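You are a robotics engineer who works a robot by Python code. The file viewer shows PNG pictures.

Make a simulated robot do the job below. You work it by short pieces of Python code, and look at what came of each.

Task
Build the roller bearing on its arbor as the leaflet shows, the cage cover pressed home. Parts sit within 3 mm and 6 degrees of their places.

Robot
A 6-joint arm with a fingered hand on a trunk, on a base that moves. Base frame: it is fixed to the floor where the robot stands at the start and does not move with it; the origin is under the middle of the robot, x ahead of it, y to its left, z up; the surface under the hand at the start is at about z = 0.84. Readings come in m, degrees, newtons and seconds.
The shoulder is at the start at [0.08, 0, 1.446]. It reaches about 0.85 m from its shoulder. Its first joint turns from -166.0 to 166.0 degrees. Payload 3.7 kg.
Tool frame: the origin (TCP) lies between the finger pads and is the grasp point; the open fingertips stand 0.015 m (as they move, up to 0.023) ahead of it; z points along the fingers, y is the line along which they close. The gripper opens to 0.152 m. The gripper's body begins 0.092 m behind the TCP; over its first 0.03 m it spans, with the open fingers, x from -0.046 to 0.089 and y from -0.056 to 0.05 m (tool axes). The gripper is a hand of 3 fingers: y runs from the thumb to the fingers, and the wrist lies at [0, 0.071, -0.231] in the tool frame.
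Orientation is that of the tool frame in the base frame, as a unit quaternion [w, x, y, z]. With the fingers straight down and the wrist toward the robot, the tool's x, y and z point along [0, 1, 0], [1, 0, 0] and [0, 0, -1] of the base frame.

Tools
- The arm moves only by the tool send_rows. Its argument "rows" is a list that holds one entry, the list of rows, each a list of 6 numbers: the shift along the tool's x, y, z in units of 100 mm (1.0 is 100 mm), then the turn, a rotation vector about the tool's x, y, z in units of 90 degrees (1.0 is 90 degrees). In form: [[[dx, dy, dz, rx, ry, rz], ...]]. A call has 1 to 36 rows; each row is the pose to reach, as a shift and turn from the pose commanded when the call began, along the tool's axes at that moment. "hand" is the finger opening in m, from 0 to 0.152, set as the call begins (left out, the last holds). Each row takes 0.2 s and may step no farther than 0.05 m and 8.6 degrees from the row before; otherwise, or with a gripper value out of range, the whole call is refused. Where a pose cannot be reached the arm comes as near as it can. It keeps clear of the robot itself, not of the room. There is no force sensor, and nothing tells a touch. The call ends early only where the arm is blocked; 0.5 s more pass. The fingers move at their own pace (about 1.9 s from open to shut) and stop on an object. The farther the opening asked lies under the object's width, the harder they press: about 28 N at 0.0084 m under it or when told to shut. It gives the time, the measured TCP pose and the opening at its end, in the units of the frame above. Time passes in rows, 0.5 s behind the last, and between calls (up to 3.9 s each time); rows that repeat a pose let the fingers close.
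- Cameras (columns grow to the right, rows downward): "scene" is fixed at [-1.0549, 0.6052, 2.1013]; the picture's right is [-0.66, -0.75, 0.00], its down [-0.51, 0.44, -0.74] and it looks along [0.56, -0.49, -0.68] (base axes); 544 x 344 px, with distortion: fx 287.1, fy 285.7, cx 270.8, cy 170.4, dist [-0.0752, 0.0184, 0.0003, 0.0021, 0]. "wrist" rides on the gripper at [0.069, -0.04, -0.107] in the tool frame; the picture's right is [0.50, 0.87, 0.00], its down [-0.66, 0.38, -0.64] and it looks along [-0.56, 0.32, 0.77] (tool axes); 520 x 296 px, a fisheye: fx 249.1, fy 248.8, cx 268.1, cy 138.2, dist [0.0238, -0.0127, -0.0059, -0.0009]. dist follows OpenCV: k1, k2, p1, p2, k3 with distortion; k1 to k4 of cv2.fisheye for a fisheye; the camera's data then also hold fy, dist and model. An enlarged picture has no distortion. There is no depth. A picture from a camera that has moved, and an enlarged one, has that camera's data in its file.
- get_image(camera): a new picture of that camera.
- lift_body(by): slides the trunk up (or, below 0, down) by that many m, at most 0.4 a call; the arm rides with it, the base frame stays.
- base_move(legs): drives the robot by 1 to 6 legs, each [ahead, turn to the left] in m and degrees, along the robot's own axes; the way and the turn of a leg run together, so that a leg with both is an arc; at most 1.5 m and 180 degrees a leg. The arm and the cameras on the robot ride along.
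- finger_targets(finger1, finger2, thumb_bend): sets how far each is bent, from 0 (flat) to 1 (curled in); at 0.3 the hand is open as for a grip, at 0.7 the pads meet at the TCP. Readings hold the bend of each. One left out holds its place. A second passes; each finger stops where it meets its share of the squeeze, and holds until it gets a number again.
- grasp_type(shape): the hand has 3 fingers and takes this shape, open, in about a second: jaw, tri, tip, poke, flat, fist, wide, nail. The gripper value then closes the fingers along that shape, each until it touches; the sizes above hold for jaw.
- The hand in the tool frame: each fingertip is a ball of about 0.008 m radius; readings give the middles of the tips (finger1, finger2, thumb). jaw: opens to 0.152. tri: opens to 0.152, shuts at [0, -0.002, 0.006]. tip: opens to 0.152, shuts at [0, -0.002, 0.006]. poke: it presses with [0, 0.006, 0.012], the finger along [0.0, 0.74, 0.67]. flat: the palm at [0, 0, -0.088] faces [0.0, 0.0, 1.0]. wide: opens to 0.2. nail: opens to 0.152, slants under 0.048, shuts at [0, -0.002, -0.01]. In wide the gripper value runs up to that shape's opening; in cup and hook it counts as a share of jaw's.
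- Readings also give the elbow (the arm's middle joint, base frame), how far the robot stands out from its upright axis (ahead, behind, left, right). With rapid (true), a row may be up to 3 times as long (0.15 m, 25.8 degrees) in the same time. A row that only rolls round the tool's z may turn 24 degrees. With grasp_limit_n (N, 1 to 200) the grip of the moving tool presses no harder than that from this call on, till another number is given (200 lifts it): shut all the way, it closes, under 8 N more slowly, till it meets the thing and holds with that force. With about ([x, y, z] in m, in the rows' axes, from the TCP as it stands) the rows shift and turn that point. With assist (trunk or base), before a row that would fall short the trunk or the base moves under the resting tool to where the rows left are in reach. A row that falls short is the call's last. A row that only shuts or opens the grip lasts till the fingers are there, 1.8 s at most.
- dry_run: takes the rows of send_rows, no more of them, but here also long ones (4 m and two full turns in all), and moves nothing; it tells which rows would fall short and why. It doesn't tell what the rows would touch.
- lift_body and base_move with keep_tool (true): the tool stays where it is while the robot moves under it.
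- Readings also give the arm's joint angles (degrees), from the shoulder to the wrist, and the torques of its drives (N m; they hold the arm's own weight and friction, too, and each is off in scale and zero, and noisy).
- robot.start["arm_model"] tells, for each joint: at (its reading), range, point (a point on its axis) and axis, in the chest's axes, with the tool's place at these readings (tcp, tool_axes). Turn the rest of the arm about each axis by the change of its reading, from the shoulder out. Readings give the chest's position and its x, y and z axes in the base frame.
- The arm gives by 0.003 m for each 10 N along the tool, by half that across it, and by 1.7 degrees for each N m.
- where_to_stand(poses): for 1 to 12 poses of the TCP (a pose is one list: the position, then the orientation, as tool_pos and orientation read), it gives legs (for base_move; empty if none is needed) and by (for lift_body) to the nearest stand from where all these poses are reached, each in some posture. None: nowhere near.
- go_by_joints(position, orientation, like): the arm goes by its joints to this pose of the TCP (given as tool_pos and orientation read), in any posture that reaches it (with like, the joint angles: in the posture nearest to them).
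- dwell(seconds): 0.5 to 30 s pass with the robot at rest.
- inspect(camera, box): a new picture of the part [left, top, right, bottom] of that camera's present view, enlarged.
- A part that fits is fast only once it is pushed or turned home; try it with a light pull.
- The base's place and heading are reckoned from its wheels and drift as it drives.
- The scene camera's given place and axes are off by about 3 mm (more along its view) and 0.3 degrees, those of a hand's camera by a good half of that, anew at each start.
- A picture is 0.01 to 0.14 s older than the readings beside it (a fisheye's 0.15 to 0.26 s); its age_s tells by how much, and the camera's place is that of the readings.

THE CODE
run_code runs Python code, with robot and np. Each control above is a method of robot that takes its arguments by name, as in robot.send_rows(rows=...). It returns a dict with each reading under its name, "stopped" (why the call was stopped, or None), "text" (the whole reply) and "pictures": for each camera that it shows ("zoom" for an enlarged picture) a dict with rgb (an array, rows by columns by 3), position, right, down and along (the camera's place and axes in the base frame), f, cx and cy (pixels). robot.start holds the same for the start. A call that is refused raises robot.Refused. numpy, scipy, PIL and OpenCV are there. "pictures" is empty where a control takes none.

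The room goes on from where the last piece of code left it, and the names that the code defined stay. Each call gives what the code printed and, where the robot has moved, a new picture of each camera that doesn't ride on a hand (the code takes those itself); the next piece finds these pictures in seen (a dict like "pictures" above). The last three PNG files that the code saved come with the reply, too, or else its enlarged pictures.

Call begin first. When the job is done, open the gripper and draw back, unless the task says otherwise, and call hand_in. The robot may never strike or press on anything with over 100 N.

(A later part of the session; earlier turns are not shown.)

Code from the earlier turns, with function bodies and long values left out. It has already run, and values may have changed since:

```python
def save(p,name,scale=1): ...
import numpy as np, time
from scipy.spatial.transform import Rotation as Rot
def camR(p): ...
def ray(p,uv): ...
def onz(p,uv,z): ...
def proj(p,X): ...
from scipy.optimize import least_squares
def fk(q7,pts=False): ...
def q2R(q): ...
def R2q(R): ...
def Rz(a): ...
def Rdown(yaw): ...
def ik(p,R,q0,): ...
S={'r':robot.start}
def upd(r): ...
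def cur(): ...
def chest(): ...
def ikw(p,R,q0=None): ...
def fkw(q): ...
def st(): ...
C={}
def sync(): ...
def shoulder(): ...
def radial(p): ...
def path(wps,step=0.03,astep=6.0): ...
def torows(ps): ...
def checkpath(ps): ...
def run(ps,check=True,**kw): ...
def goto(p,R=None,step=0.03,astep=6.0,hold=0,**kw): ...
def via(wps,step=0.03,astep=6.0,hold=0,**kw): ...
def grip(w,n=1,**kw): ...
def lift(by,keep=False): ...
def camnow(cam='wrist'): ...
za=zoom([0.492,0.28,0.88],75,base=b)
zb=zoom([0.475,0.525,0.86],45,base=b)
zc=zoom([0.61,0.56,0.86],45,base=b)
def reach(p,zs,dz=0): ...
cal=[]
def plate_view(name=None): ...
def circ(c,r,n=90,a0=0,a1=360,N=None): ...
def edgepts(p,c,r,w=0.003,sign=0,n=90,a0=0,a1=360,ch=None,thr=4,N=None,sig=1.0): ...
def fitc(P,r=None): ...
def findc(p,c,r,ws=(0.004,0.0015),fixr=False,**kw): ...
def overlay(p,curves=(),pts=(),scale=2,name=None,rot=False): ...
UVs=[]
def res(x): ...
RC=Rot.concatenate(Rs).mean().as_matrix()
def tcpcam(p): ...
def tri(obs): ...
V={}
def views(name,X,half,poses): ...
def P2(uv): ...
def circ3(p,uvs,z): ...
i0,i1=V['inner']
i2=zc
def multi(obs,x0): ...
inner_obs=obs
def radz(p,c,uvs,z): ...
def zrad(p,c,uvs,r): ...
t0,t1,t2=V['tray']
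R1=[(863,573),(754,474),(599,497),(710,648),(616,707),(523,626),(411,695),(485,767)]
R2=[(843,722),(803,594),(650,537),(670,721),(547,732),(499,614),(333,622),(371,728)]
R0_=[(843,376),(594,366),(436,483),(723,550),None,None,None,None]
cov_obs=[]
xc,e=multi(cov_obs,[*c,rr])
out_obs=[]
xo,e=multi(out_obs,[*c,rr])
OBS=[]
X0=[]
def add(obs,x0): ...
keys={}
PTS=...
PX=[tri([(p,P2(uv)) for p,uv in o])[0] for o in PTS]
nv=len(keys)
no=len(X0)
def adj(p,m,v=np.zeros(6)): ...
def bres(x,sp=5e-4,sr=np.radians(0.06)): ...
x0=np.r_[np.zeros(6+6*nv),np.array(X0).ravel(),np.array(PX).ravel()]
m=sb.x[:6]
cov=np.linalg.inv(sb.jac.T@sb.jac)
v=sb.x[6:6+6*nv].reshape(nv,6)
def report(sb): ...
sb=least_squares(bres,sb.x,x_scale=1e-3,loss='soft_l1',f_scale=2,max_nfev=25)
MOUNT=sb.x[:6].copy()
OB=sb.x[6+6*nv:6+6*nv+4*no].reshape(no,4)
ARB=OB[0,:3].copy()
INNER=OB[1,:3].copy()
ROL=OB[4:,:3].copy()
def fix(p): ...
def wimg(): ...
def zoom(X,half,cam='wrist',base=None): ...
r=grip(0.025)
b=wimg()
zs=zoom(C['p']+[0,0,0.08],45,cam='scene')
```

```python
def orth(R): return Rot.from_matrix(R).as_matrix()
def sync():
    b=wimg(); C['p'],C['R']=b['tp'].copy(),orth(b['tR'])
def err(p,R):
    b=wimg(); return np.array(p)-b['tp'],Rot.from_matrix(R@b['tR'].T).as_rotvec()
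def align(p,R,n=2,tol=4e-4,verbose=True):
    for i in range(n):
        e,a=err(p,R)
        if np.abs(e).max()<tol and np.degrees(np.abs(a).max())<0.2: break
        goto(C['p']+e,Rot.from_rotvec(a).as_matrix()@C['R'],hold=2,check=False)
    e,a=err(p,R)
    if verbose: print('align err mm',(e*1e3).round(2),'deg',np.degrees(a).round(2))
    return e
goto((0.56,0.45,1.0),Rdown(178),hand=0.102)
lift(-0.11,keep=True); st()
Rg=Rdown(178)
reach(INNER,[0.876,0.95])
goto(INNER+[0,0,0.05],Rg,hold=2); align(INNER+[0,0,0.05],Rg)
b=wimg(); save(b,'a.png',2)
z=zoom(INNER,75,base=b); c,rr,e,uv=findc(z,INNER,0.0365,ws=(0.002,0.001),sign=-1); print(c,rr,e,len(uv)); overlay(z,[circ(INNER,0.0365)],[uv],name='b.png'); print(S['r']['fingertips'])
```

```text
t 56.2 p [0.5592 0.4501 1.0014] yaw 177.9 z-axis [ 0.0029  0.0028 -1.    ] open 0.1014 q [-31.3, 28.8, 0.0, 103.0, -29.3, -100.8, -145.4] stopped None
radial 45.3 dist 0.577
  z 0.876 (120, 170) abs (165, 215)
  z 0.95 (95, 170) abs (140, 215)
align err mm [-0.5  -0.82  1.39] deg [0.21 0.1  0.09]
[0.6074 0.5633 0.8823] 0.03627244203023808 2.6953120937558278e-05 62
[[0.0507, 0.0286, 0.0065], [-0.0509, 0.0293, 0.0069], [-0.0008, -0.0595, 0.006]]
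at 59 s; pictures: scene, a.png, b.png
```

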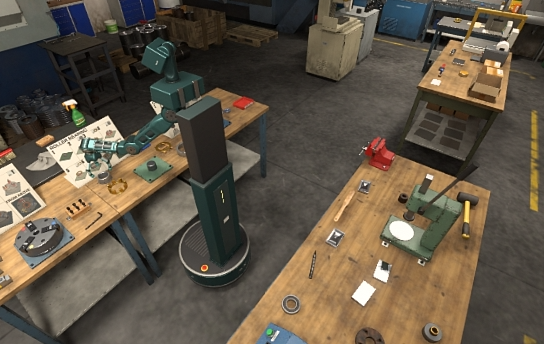

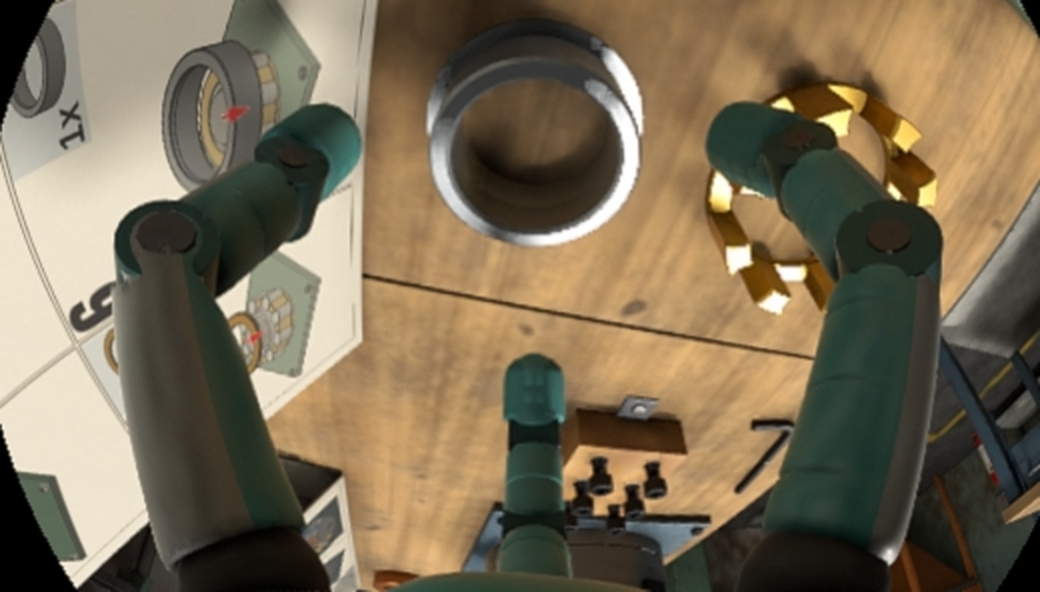

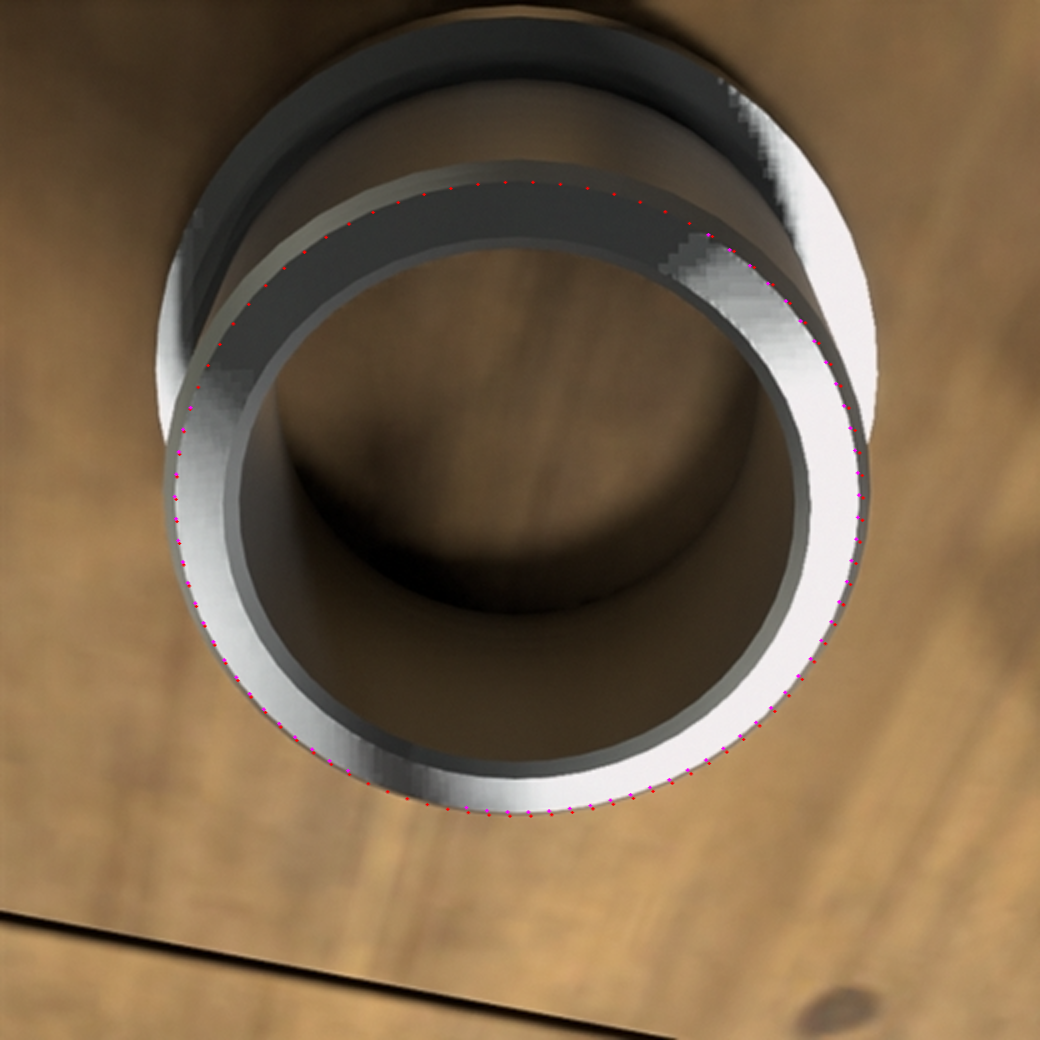

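```python
def vis():
    b=wimg(); z=zoom(INNER,75,base=b); c,rr,e,uv=findc(z,INNER,0.0365,ws=(0.002,0.001),sign=-1)
    # true position of the ring in the tool frame, from the known radius
    o=z['position']; X=o+(c-o)*0.0365/rr
    return b['tp'],b['tR'].T@(X-b['tp']),X
p0=C['p'].copy()
for d in [(0,0,0),(0,0,0),(0,0,1),(0,0,2),(0,0,1),(0,0,0),(1,0,0),(2,0,0),(1,0,0),(0,0,0),(0,1,0),(0,2,0),(0,0,0)]:
    goto(p0+np.array(d)*1e-3,hold=2,check=False); tp,Xt,X=vis()
    print(d,'cam-cmd',((tp-C['p'])*1e3).round(2),'ring in tool',(Xt*1e3).round(2),'ring',((X-INNER)*1e3).round(2))
```

```text
(0, 0, 0) cam-cmd [-0.99  0.74 -2.78] ring in tool [ 0.66  0.67 49.81] ring [-0.23  0.01 -1.1 ]
(0, 0, 0) cam-cmd [-0.99  0.73 -2.88] ring in tool [ 0.65  0.62 49.72] ring [-0.18 -0.01 -1.11]
(0, 0, 1) cam-cmd [-0.99  0.73 -3.88] ring in tool [ 0.64  0.61 49.75] ring [-0.18 -0.   -1.13]
(0, 0, 2) cam-cmd [-0.58  1.34 -2.73] ring in tool [ 0.75  0.73 50.61] ring [-0.11  0.56  0.16]
(0, 0, 1) cam-cmd [ 0.89  0.89 -2.11] ring in tool [ 0.51  0.98 50.16] ring [1.26 0.39 0.23]
(0, 0, 0) cam-cmd [-1.14  0.16 -2.12] ring in tool [ 0.64  1.   49.06] ring [-0.86 -0.58  0.32]
(1, 0, 0) cam-cmd [ 0.5   0.6  -2.72] ring in tool [ 0.98  2.41 48.94] ring [ 0.4  -0.41 -0.16]
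(2, 0, 0) cam-cmd [ 0.43  0.64 -1.62] ring in tool [ 0.43  3.23 48.78] ring [0.52 0.28 1.1 ]
(1, 0, 0) cam-cmd [ 0.18  1.64 -2.56] ring in tool [ 1.1   2.58 48.86] ring [-0.13  0.62  0.08]
(0, 0, 0) cam-cmd [ 1.74 -0.09 -2.47] ring in tool [ 0.62  1.83 48.51] ring [ 1.25 -0.71  0.51]
(0, 1, 0) cam-cmd [ 0.02  0.9  -2.33] ring in tool [ 1.38  0.97 49.53] ring [ 0.35  0.52 -0.37]
(0, 2, 0) cam-cmd [ 1.4   1.08 -2.77] ring in tool [ 2.35  1.81 49.52] ring [ 0.87  0.72 -0.79]
(0, 0, 0) cam-cmd [-0.5   1.01 -1.36] ring in tool [ 1.41  0.97 49.4 ] ring [-0.17 -0.43  0.74]
at 68 s; pictures: scene, 138_zoom.png, 141_zoom.png, 144_zoom.png
```

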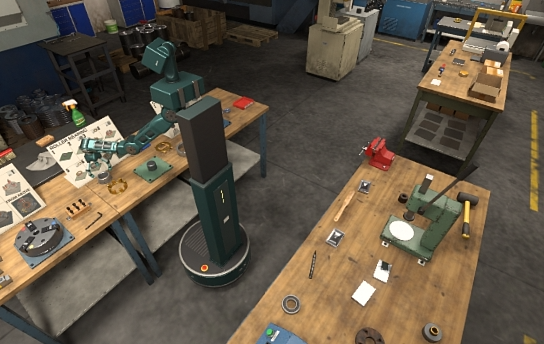

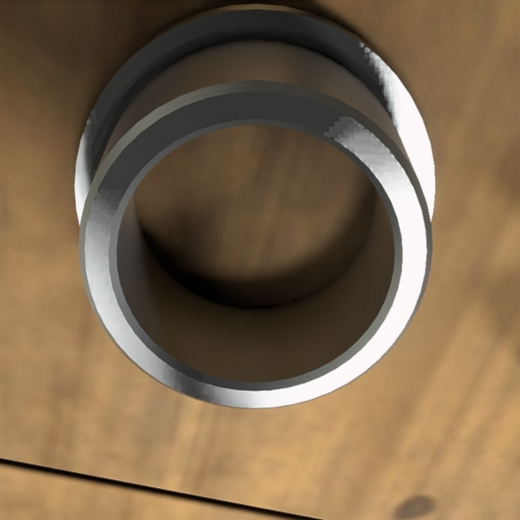

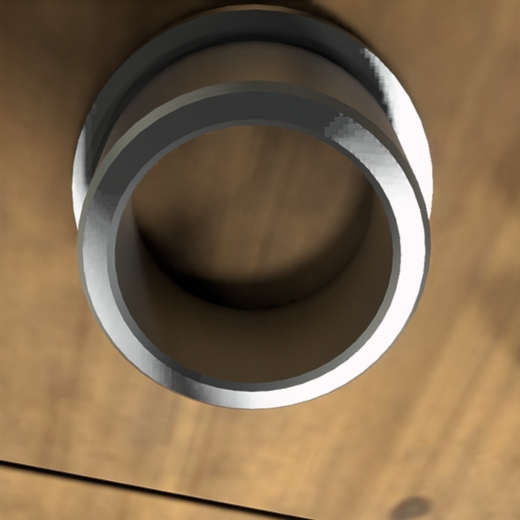

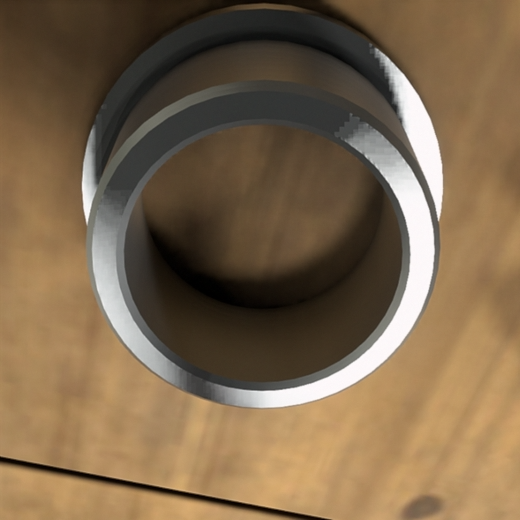

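```python
def tmove(d,**kw):  # move along the tool's axes
    return goto(C['p']+C['R']@np.array(d,float),**kw)
tmove([0.0012,0.0008,0.030],step=0.012,hold=1)
zs=zoom(INNER+[0,0,0.04],45,cam='scene'); save(zs,'a.png',2)
tmove([0,0,0.0255],step=0.008,hold=2); st()
b=wimg(); save(b,'b.png',2)
r=grip(0.06,n=2,grasp_limit_n=28); print(r['text'])
b=wimg(); save(b,'c.png',2)
```

```text
t 70.6 p [0.6087 0.5633 0.8749] yaw 177.9 z-axis [-0.0014 -0.0014 -1.    ] open 0.1014 q [-35.9, 47.3, 0.0, 38.3, -34.9, -63.6, -117.5] stopped None
time_s: 72.8
tool_pos: [0.6081, 0.5633, 0.8749]
orientation: [-0.002, -0.695, 0.719, 0.0]
opening: 0.0697
shape: jaw
bend: [0.52, 0.51, 0.51]
fingertips: [[0.0372, 0.0202, 0.006], [-0.0379, 0.0222, 0.0068], [-0.0009, -0.0413, 0.0049]]
joint angles: [-35.8, 47.2, 0.0, 38.5, -34.9, -63.6, -117.6]
joint torques: [-0.68, 17.32, -1.8, 6.81, -0.83, -0.01, -0.08]
elbow: [0.3735, 0.3628, 1.1632]
joints allow a turn about the tool's z of: [10.0, -40.0]
trunk travel left (down, up): [-0.725, 0.115]
robot x, y, heading: [0.1237, 0.1317, 14.7]
stands out: [0.659, 0.268, 0.37, 0.304]
chest position: [0.1256, 0.1334, 1.3679]
chest axes: [[0.9663, 0.2573, -0.0005], [-0.2573, 0.9663, -0.0004], [0.0004, 0.0005, 1.0]]
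at 73 s; pictures: scene, a.png, b.png, c.png
```

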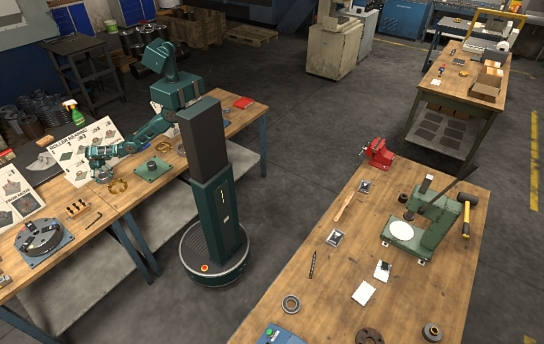

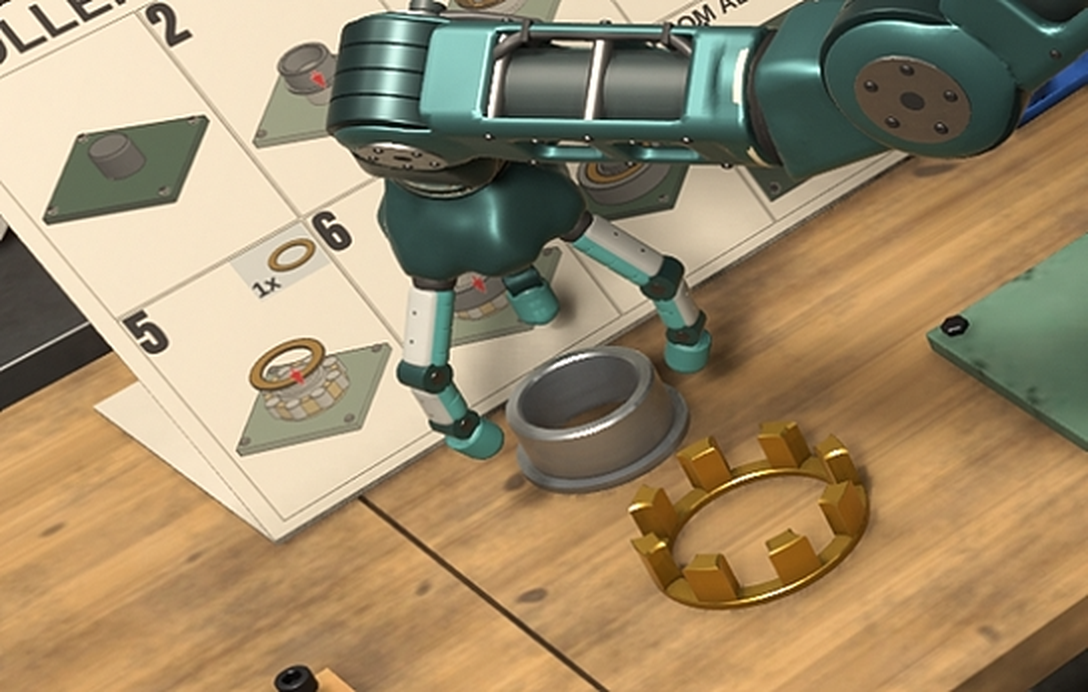

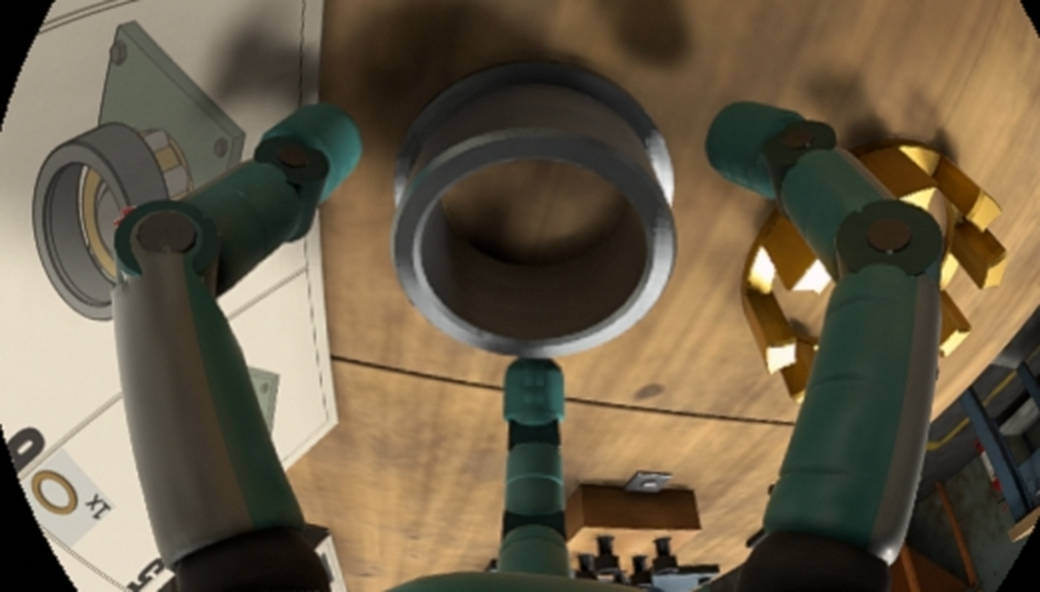

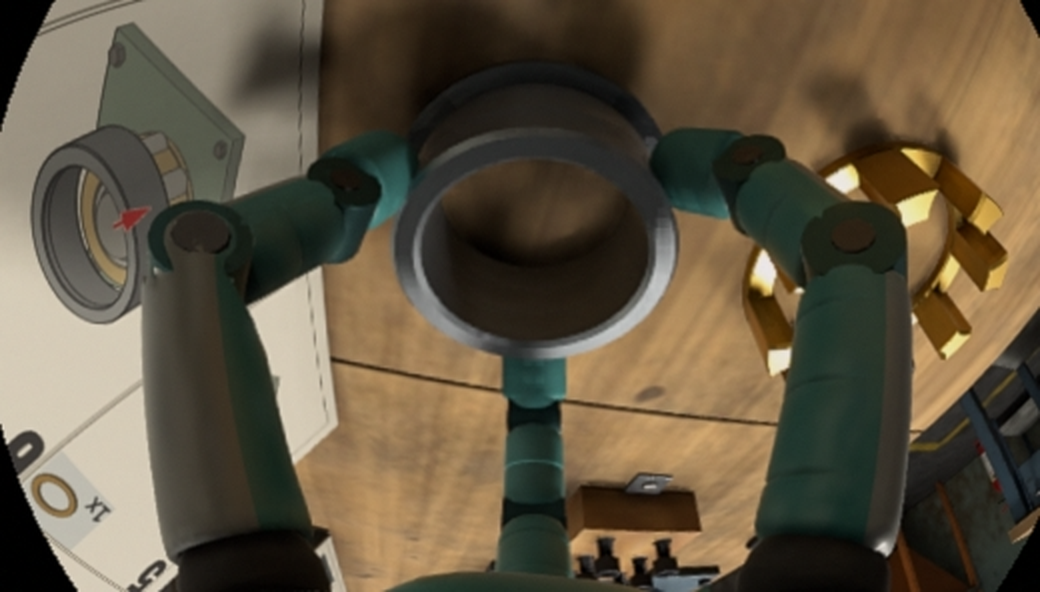

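```python
def Nmat(t): return Rot.from_rotvec([t[0],t[1],0]).as_matrix()
def rres(p,uv,c,N,r):
    d=ray(p,uv); o=p['position']; n=N[:,2]
    X=o+d*(((c-o)@n)/(d@n))[:,None]
    return np.linalg.norm(X-c,axis=1)-r
def camdir(p,c):
    d=p['position']-c; return np.degrees(np.arctan2(d[1],d[0]))
def fitpart(ps,c,spec,tilt=(0,0),ws=(0.002,0.001,0.0005),freetilt=True,thr=2.5,fixz=False,n=120):
    # spec: list of (radius, dz, a0, a1, sign); angles count from the direction toward the camera
    if isinstance(ps,dict): ps=[ps]
    x=np.r_[c,tilt]
    for w in ws:
        N=Nmat(x[3:]); E=[]
        for p in ps:
            a=camdir(p,x[:3])
            for r_,dz,a0,a1,sg in spec:
                uv=edgepts(p,x[:3]+N[:,2]*dz,r_,w,sign=sg,n=max(6,int(n*(a1-a0)/360)),a0=a+a0,a1=a+a1,N=N,thr=thr)
                if len(uv): E.append((p,uv,r_,dz))
        x0=x.copy()
        def f(y):
            N=Nmat(y[3:])
            return np.concatenate([rres(p,uv,y[:3]+N[:,2]*dz,N,r_) for p,uv,r_,dz in E]+[(y[3:]-tilt)*(1e-4 if freetilt else 10)]+[(y[2:3]-c[2])*(100 if fixz else 0)])
        x=least_squares(f,x,loss='soft_l1',f_scale=w/10,x_scale=[1,1,1,30,30]).x
        s=least_squares(f,x,loss='cauchy',f_scale=w/6,x_scale=[1,1,1,30,30]); x=s.x
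    N=Nmat(x[3:])
    return dict(c=x[:3],tilt=x[3:],N=N,err=np.median(np.abs(s.fun)),E=E,n=len(s.fun),curves=[circ(x[:3]+N[:,2]*dz,r_,60,N=N) for r_,dz,_,_,_ in spec])
def show(p,F,name,extra=()):
    return overlay(p,list(F['curves'])+list(extra),[np.vstack([e[1] for e in F['E'] if e[0] is p])],name=name)
def pr(n,F,p=None):
    s='%s c %s tilt %s err %.3f n %d'%(n,(F['c']*1e3).round(2),np.degrees(F['tilt']).round(2),F['err']*1e3,F['n'])
    if p is not None: s+=' in tool %s'%((p['tR'].T@(F['c']-p['tp'])*1e3).round(2))
    print(s)
SP_IN=[(0.0365,0,0,360,0),(0.0314,0,0,360,0)]
tmove([0,0,-0.012],step=0.006,hold=2); st()
b=wimg(); g=b['tp']+[0,0,0.0063]; z=zoom(g-[0,0,0.01],95,base=b)
F=fitpart(z,g,SP_IN,ws=(0.0012,0.0007,0.0004)); pr('ring',F,z); show(z,F,'a.png',[circ(F['c']+F['N'][:,2]*-0.032,0.044,N=F['N'])]);
```

```text
t 73.7 p [0.6088 0.5622 0.8874] yaw 177.9 z-axis [-0.0029 -0.0028 -1.    ] open 0.0697 q [-35.8, 46.0, 0.0, 43.9, -33.8, -67.1, -120.2] stopped None
ring c [607.54 562.91 893.88] tilt [ 0.34 -2.3 ] err 0.071 n 155 in tool [-1.06  0.62 -5.4 ]
at 74 s; pictures: scene, a.png
```

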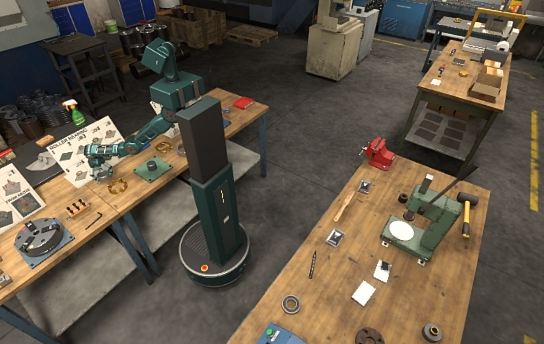

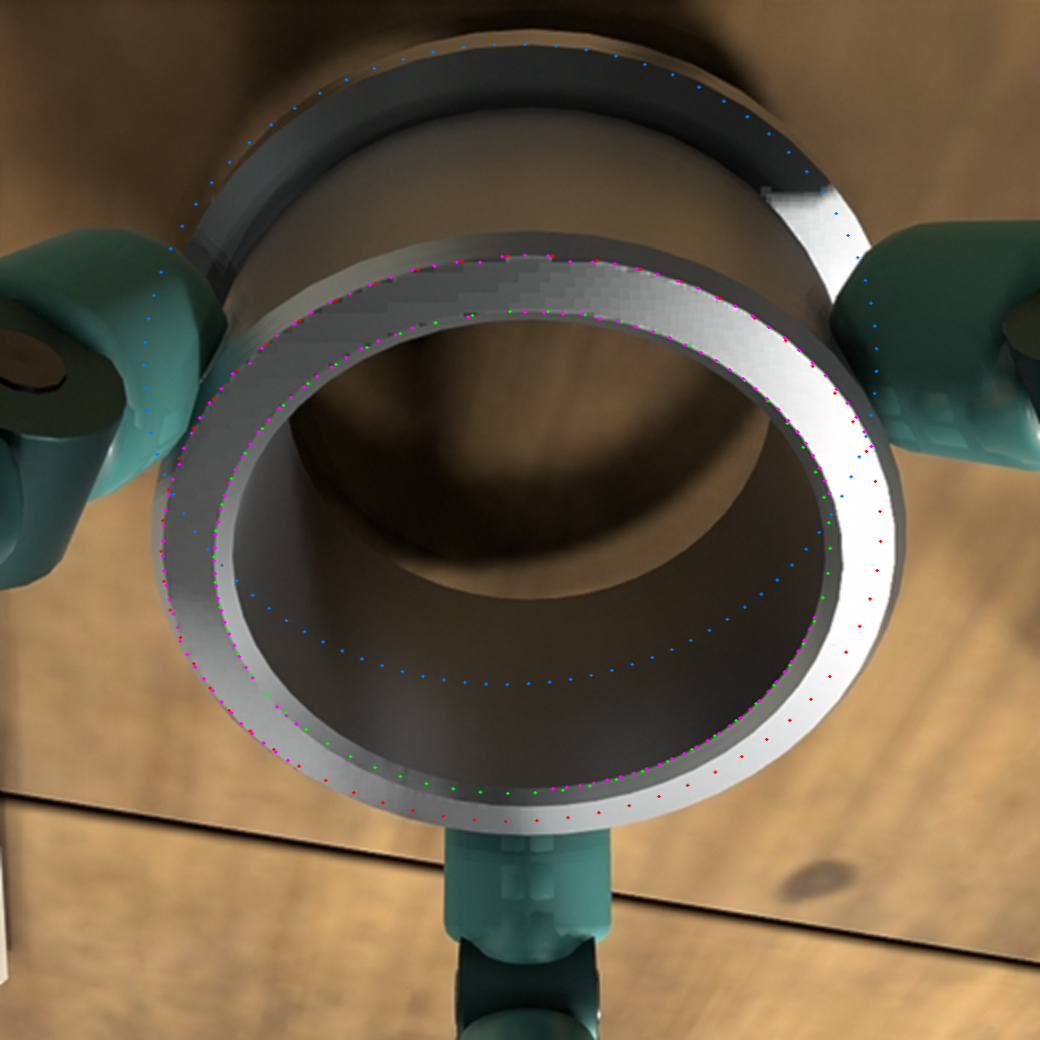

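```python
from scipy.ndimage import gaussian_filter
def grads(p,sig):
    key='G%g'%sig
    if key not in p:
        im=np.sqrt(p['rgb'].astype(float)+4)*16
        gx=np.stack([gaussian_filter(im[...,i],sig,order=(0,1)) for i in range(3)],-1)*sig
        gy=np.stack([gaussian_filter(im[...,i],sig,order=(1,0)) for i in range(3)],-1)*sig
        p[key]=(gx,gy)
    return p[key]
def specpts(p,c,spec,n=60):
    a=camdir(p,c); P=[];T=[]
    for r_,dz,a0,a1,sg in spec:
        k=max(4,int(n*(a1-a0)/360)); t=np.radians(np.linspace(a+a0,a+a1,k,endpoint=(a1-a0)<360))
        P.append(np.c_[r_*np.cos(t),r_*np.sin(t),dz+0*t]); T.append(np.c_[-np.sin(t),np.cos(t),0*t])
    return np.vstack(P),np.vstack(T)
def scores(p,Xs,P,T,sig,sat=4.0):
    gx,gy=grads(p,sig); H,W=gx.shape[:2]
    Ns=Rot.from_rotvec(np.c_[Xs[:,3:5],np.zeros(len(Xs))]).as_matrix()
    W1=np.einsum('kij,nj->kni',Ns,P)+Xs[:,None,:3]
    u=proj(p,W1.reshape(-1,3)).reshape(len(Xs),-1,2)
    t=proj(p,W1[0]+T*1e-4)-u[0]; t/=np.linalg.norm(t,axis=1,keepdims=True)
    iu=np.round(u[...,0]).astype(int); iv=np.round(u[...,1]).astype(int)
    ok=(iu>=0)&(iu<W)&(iv>=0)&(iv<H); iu=iu.clip(0,W-1); iv=iv.clip(0,H-1)
    g=np.sqrt(((gx[iv,iu]*t[None,:,1,None]-gy[iv,iu]*t[None,:,0,None])**2).mean(-1))
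    return (np.tanh(g/sat)*ok).mean(1)
def search(p,c,spec,rng=(0.003,0.003,0.003),trng=2.0,tilt=(0,0),seed=0,n0=6000):
    rs=np.random.default_rng(seed); P,T=specpts(p,np.array(c),spec)
    sc=np.r_[rng,np.radians(trng),np.radians(trng)]; x0=np.r_[c,tilt]
    Xs=x0+rs.uniform(-1,1,(n0,5))*sc; Xs[0]=x0
    for it,(sig,k,f) in enumerate([(2.0,60,0.25),(2.0,40,0.15),(1.5,30,0.1),(1.5,20,0.07),(1.0,15,0.04),(1.0,8,0.02),(1.0,1,0)]):
        s=scores(p,Xs,P,T,sig); o=np.argsort(-s)[:k]; B=Xs[o]
        if k==1: return B[0],s[o[0]]
        Xs=np.vstack([B,B[rs.integers(0,k,2000)]+rs.normal(size=(2000,5))*sc*f*rs.uniform(0.2,1,(2000,1))])
        Xs=np.clip(Xs,x0-1.3*sc,x0+1.3*sc)
def locate(p,c,spec,rng=(0.003,0.003,0.003),trng=2.0,tilt=(0,0),ws=(0.0005,0.0004),**kw):
    x,s=search(p,c,spec,rng,trng,tilt)
    F=fitpart(p,x[:3],spec,tilt=x[3:],ws=ws,freetilt=trng>0,fixz=rng[2]==0,**kw); F['score']=s; return F
# edge heights of the inner ring from the pictures where it stood on the bench
def scan(p,c,r_,dzs,a0,a1):
    out=[]
    for dz in dzs:
        P,T=specpts(p,c,[(r_,dz,a0,a1,0)],120); out.append(scores(p,np.r_[c,0,0][None],P,T,1.0,sat=15)[0])
    out=np.array(out); pk=[i for i in range(1,len(out)-1) if out[i]>=out[i-1] and out[i]>out[i+1]]
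    pk=sorted(pk,key=lambda i:-out[i])[:4]; return [(round(dzs[i]*1e3,2),round(out[i],2)) for i in pk]
for p in (fix(i0),fix(i1),fix(i2)):
    F=locate(p,INNER,SP_IN,trng=0); pr('ring',F)
    dzs=np.arange(-0.045,-0.025,0.0001)
    print(' flange',scan(p,F['c'],0.044,dzs,-70,70),' junction',scan(p,F['c'],0.038,dzs,-50,50),' bore',scan(p,F['c'],0.030,dzs,130,230))
SP_IN2=SP_IN+[(0.038,-0.0015,-90,90,0),(0.0299,-0.0015,60,300,0)]
F=locate(z,g,SP_IN2); pr('held',F,z); show(z,F,'a.png',[circ(F['c']+F['N'][:,2]*-0.033,0.044,N=F['N']),circ(F['c']+F['N'][:,2]*-0.037,0.030,N=F['N'])]);
```

```text
ring c [607.15 563.31 882.32] tilt [0. 0.] err 0.021 n 243
 flange [(np.float64(-32.3), np.float64(0.66)), (np.float64(-32.9), np.float64(0.64)), (np.float64(-34.2), np.float64(0.58)), (np.float64(-34.5), np.float64(0.57))]  junction [(np.float64(-31.4), np.float64(0.48)), (np.float64(-31.1), np.float64(0.48)), (np.float64(-31.7), np.float64(0.46)), (np.float64(-32.1), np.float64(0.46))]  bore [(np.float64(-36.7), np.float64(0.38)), (np.float64(-33.3), np.float64(0.13)), (np.float64(-33.7), np.float64(0.12)), (np.float64(-33.0), np.float64(0.12))]
ring c [606.56 563.81 882.5 ] tilt [0. 0.] err 0.027 n 243
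 flange [(np.float64(-32.4), np.float64(0.84)), (np.float64(-32.6), np.float64(0.84)), (np.float64(-32.1), np.float64(0.84)), (np.float64(-30.1), np.float64(0.52))]  junction [(np.float64(-31.9), np.float64(0.68)), (np.float64(-32.1), np.float64(0.68)), (np.float64(-31.7), np.float64(0.67)), (np.float64(-33.5), np.float64(0.39))]  bore [(np.float64(-36.8), np.float64(0.4)), (np.float64(-39.0), np.float64(0.15)), (np.float64(-38.6), np.float64(0.14)), (np.float64(-44.5), np.float64(0.13))]
ring c [605.99 563.77 882.78] tilt [0. 0.] err 0.022 n 228
 flange [(np.float64(-32.3), np.float64(0.68)), (np.float64(-38.8), np.float64(0.56)), (np.float64(-39.3), np.float64(0.53)), (np.float64(-37.6), np.float64(0.34))]  junction [(np.float64(-32.1), np.float64(0.51)), (np.float64(-38.8), np.float64(0.5)), (np.float64(-39.0), np.float64(0.5)), (np.float64(-32.5), np.float64(0.49))]  bore [(np.float64(-36.8), np.float64(0.72)), (np.float64(-40.9), np.float64(0.37)), (np.float64(-39.3), np.float64(0.36)), (np.float64(-41.3), np.float64(0.36))]
held c [607.5  562.05 896.15] tilt [-0.    0.22] err 0.032 n 373 in tool [-0.19  0.63 -7.67]
at 74 s; pictures: a.png
```

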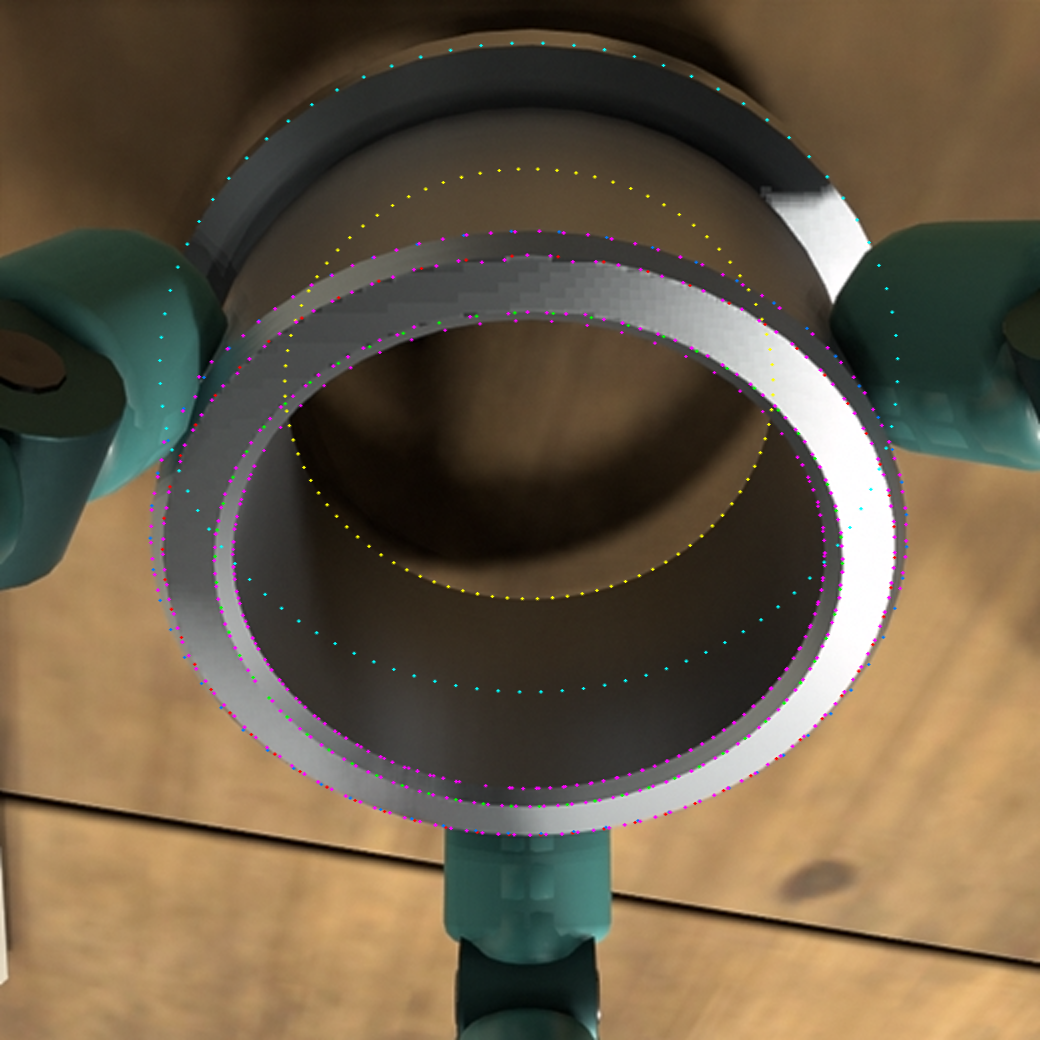

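```python
SP_IN3=SP_IN2+[(0.044,-0.0324,-50,50,0),(0.030,-0.0368,125,235,0)]
HELD=z['tR'].T@(F['c']-z['tp'])
goto([0.595,0.55,0.93],step=0.015)
goto([0.56,0.48,0.95],Rdown(178),step=0.02)
lift(0.108); st()
Rg=Rdown(170)
goto(ARB+[0.0,0.0,0.10],Rg,step=0.02,hold=3); st()
b=wimg(); save(b,'a.png',2)
z=zoom(ARB+[0,0,0.02],95,base=b); 
SP_ARB=[(0.0263,0,0,360,0)]
FA=locate(z,ARB,SP_ARB,trng=0,rng=(.002,.002,.002)); pr('arbor',FA,z); show(z,FA,'b.png');
```

```text
t 78.1 p [0.562  0.4787 1.0572] yaw 178.2 z-axis [-0.0071 -0.0013 -1.    ] open 0.0697 q [-33.5, 28.5, 0.0, 90.8, -29.5, -91.2, -137.9] stopped None
t 82.2 p [0.4906 0.2826 1.0051] yaw 170.2 z-axis [ 0.0039 -0.0046 -1.    ] open 0.0697 q [-18.4, -3.0, 0.0, 123.9, -26.4, -89.4, -144.2] stopped None
arbor c [488.8  284.19 903.73] tilt [-0.  0.] err 0.022 n 46 in tool [ -0.72  -0.23 101.79]
at 82 s; pictures: scene, a.png, b.png
```

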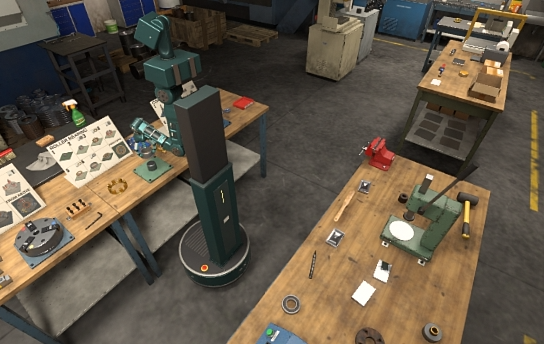

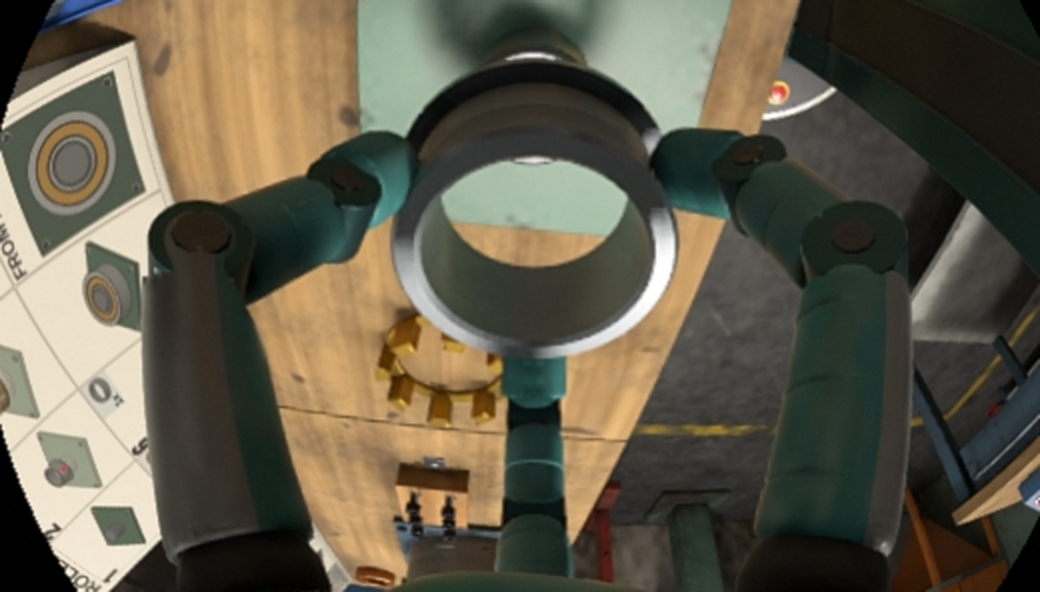

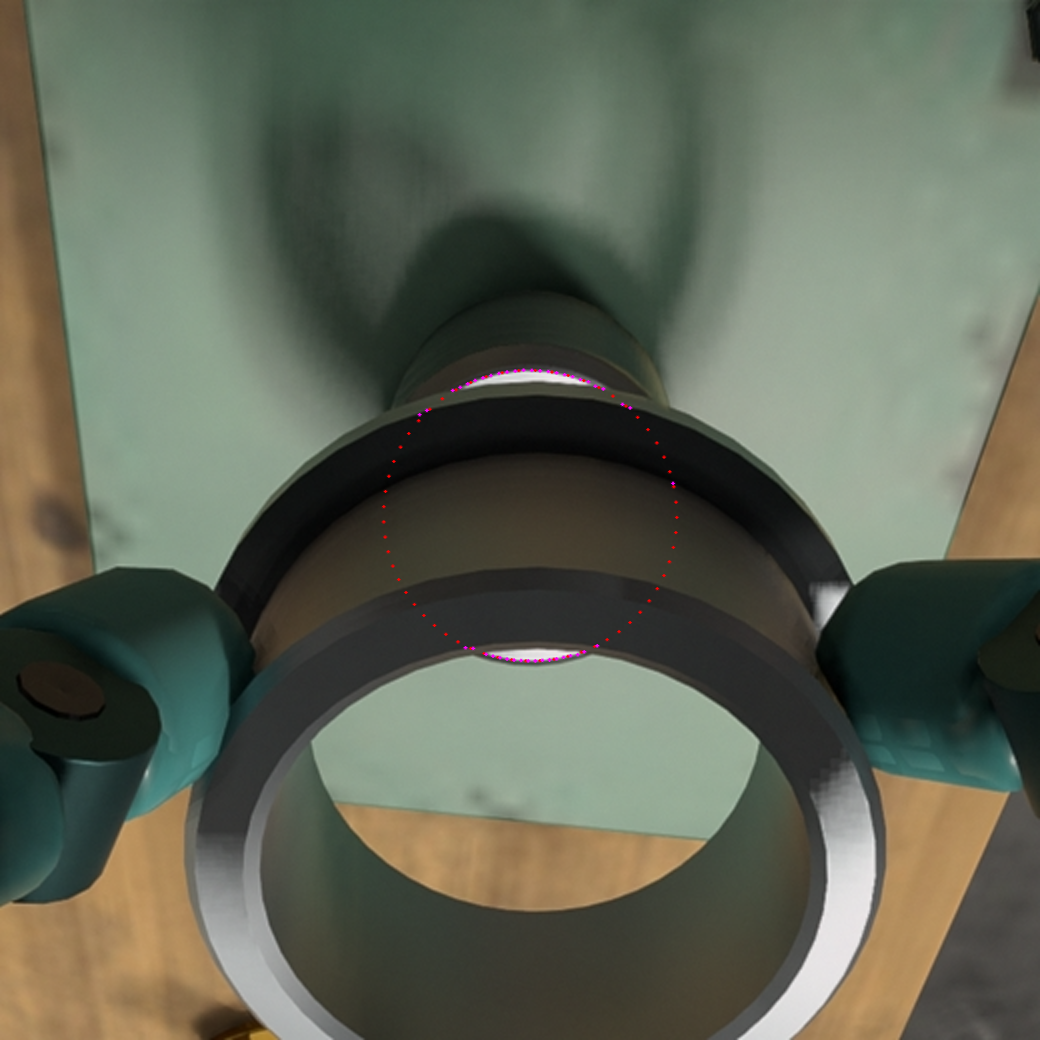

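```python
goto(C['p']+[0,0,-0.064],step=0.015,hold=3); st()
b=wimg(); g=b['tp']+b['tR']@HELD; z=zoom(g-[0,0,0.015],95,base=b)
F=locate(z,g,SP_IN3,rng=(.002,.002,.002),trng=1.5); pr('held',F,z)
FA=locate(z,ARB,[(0.0263,0,95,265,0)],trng=0,rng=(.003,.003,0)); pr('arbor',FA,z)
bot=F['c']-F['N'][:,2]*0.0385; print('bottom - arbor',(bot-FA['c'])*1e3)
show(z,FA,'a.png',F['curves']);
```

```text
t 84.3 p [0.4902 0.2839 0.9421] yaw 170.2 z-axis [ 0.0039 -0.0046 -1.    ] open 0.0697 q [-18.4, -5.8, 0.0, 112.6, -27.2, -76.7, -137.7] stopped None
held c [489.88 283.53 949.36] tilt [-0.07 -0.04] err 0.037 n 406 in tool [-0.12  0.57 -7.45]
arbor c [490.1  282.34 903.98] tilt [-0. -0.] err 0.072 n 59 in tool [ 0.78  0.29 37.94]
bottom - arbor [-0.1921  1.1493  6.8802]
at 84 s; pictures: scene, a.png
```

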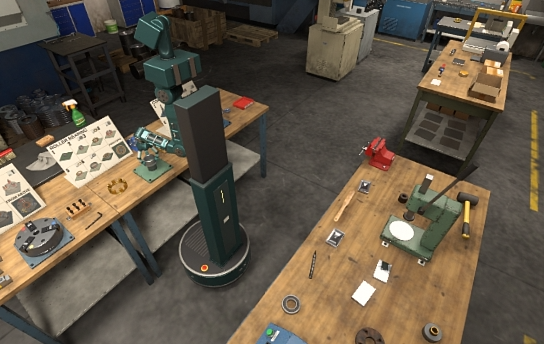

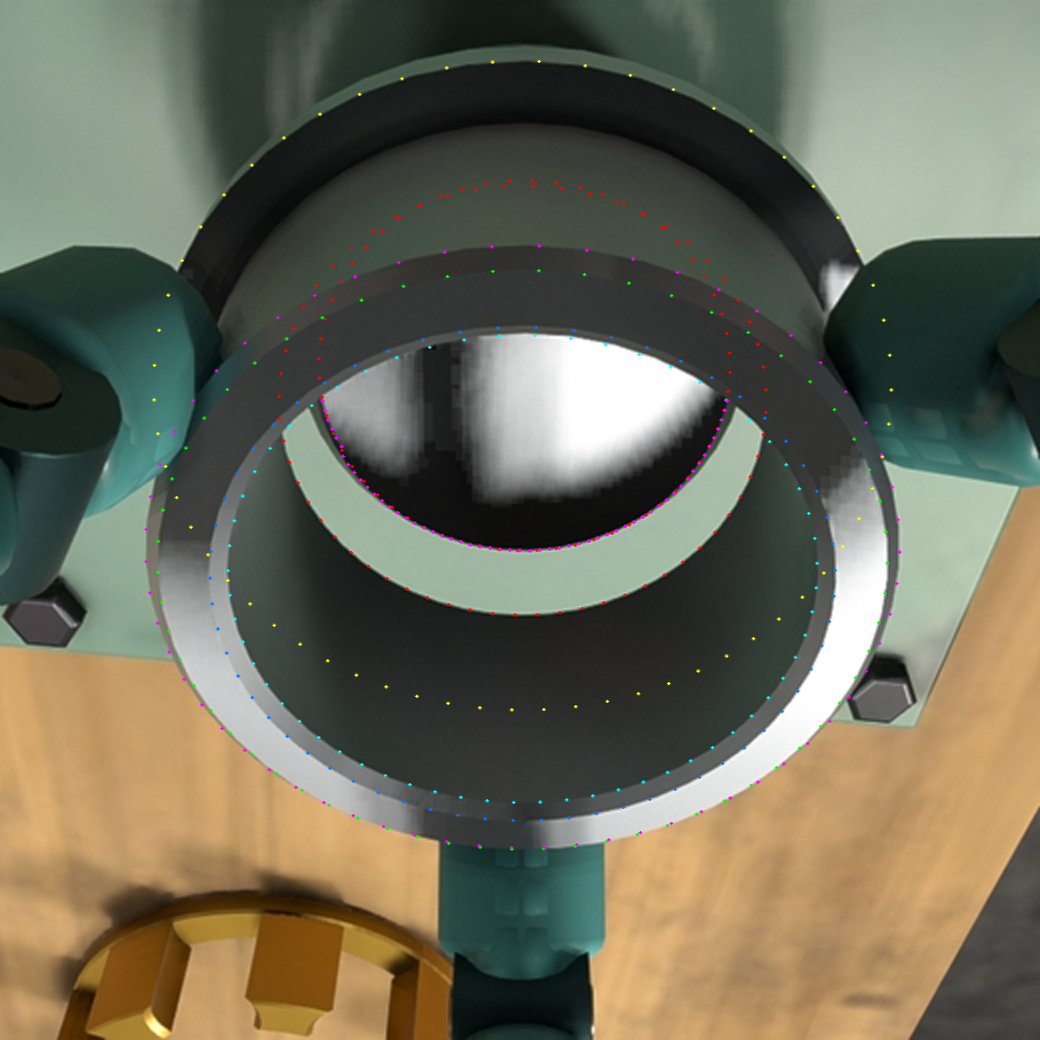

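```python
for cc in cal[2:]:
    p=fix(cc[2]); Fa=locate(p,ARB,SP_ARB,trng=0)
    print([ (r_,scan(p,Fa['c'],r_,np.arange(-0.006,0,0.0001),-110,110)[0],scan(p,Fa['c'],r_,np.arange(-0.05,-0.03,0.0001),-60,60)[0]) for r_ in (0.029,0.0295)])
goto(C['p']+[0.0001,-0.0006,-0.018],step=0.004,hold=2); st()
def heldring(name):
    b=wimg(); g=b['tp']+b['tR']@HELD; z=zoom(g-[0,0,0.015],95,base=b)
    F=locate(z,g,SP_IN2+[(0.044,-0.0324,-50,50,0)],rng=(.002,.002,.003),trng=2); pr('held',F,z); show(z,F,name); return F
F=heldring('a.png')
```

```text
[(0.029, (np.float64(-1.6), np.float64(0.28)), (np.float64(-45.5), np.float64(0.27))), (0.0295, (np.float64(-4.3), np.float64(0.52)), (np.float64(-43.7), np.float64(0.3)))]
[(0.029, (np.float64(-1.9), np.float64(0.25)), (np.float64(-45.7), np.float64(0.43))), (0.0295, (np.float64(-4.3), np.float64(0.54)), (np.float64(-43.5), np.float64(0.48)))]
[(0.029, (np.float64(-2.4), np.float64(0.26)), (np.float64(-45.6), np.float64(0.24))), (0.0295, (np.float64(-4.2), np.float64(0.54)), (np.float64(-43.7), np.float64(0.25)))]
[(0.029, (np.float64(-4.0), np.float64(0.42)), (np.float64(-43.4), np.float64(0.39))), (0.0295, (np.float64(-3.4), np.float64(0.34)), (np.float64(-42.4), np.float64(0.38)))]
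t 86.2 p [0.4899 0.2823 0.9214] yaw 170.0 z-axis [ 0.0051 -0.0061 -1.    ] open 0.0697 q [-18.4, -6.5, 0.0, 109.1, -27.7, -72.8, -135.7] stopped None
held c [489.97 283.05 930.2 ] tilt [ 0.24 -0.42] err 0.042 n 368 in tool [-0.12  0.52 -7.38]
at 86 s; pictures: scene, a.png
```

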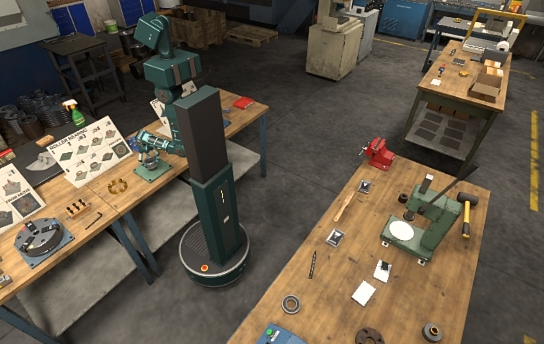

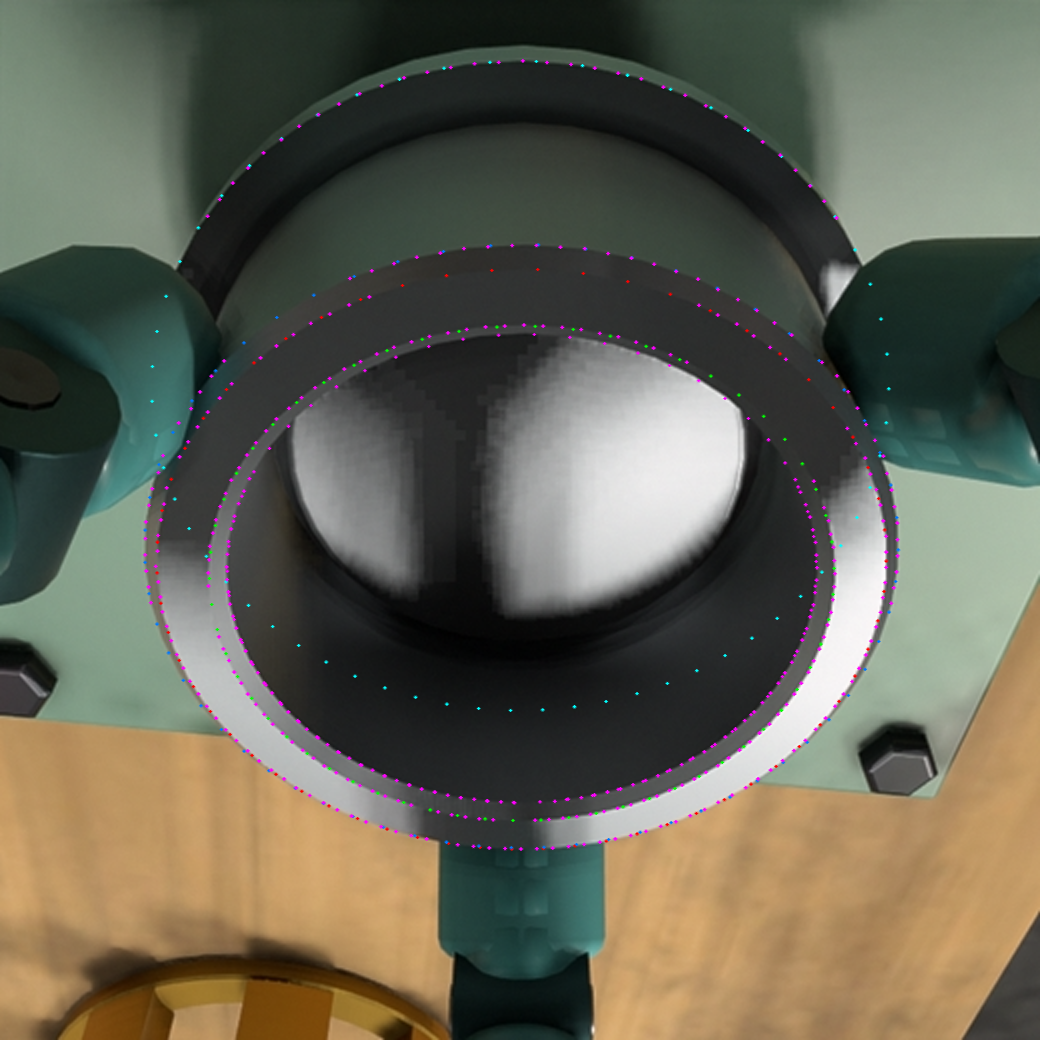

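```python
goto(C['p']+[0,0,-0.026],step=0.005,hold=2); st(); print(S['r']['joint torques'])
F=heldring('a.png')
goto(C['p']+[0,0,-0.0055],step=0.002,hold=2); st(); print(S['r']['joint torques'])
F=heldring('b.png')
```

```text
t 88.3 p [0.4898 0.2828 0.8953] yaw 170.2 z-axis [ 0.0052 -0.0061 -1.    ] open 0.0698 q [-18.1, -6.6, 0.0, 103.3, -28.5, -67.7, -133.1] stopped None
[-0.44, 5.15, -1.75, 6.41, -0.99, -0.41, -0.28]
held c [489.91 281.33 902.78] tilt [ 0.28 -0.27] err 0.034 n 393 in tool [-0.07  0.57 -7.3 ]
t 89.8 p [0.4903 0.2826 0.8919] yaw 170.2 z-axis [ 0.0052 -0.0061 -1.    ] open 0.0698 q [-18.2, -6.5, 0.0, 102.2, -28.8, -66.8, -132.5] stopped None
[-0.39, 4.9, -1.74, 6.3, -0.96, -0.43, -0.31]
held c [489.86 282.15 898.07] tilt [ 0.35 -0.3 ] err 0.037 n 330 in tool [-0.06  0.59 -7.24]
at 90 s; pictures: scene, a.png, b.png
```

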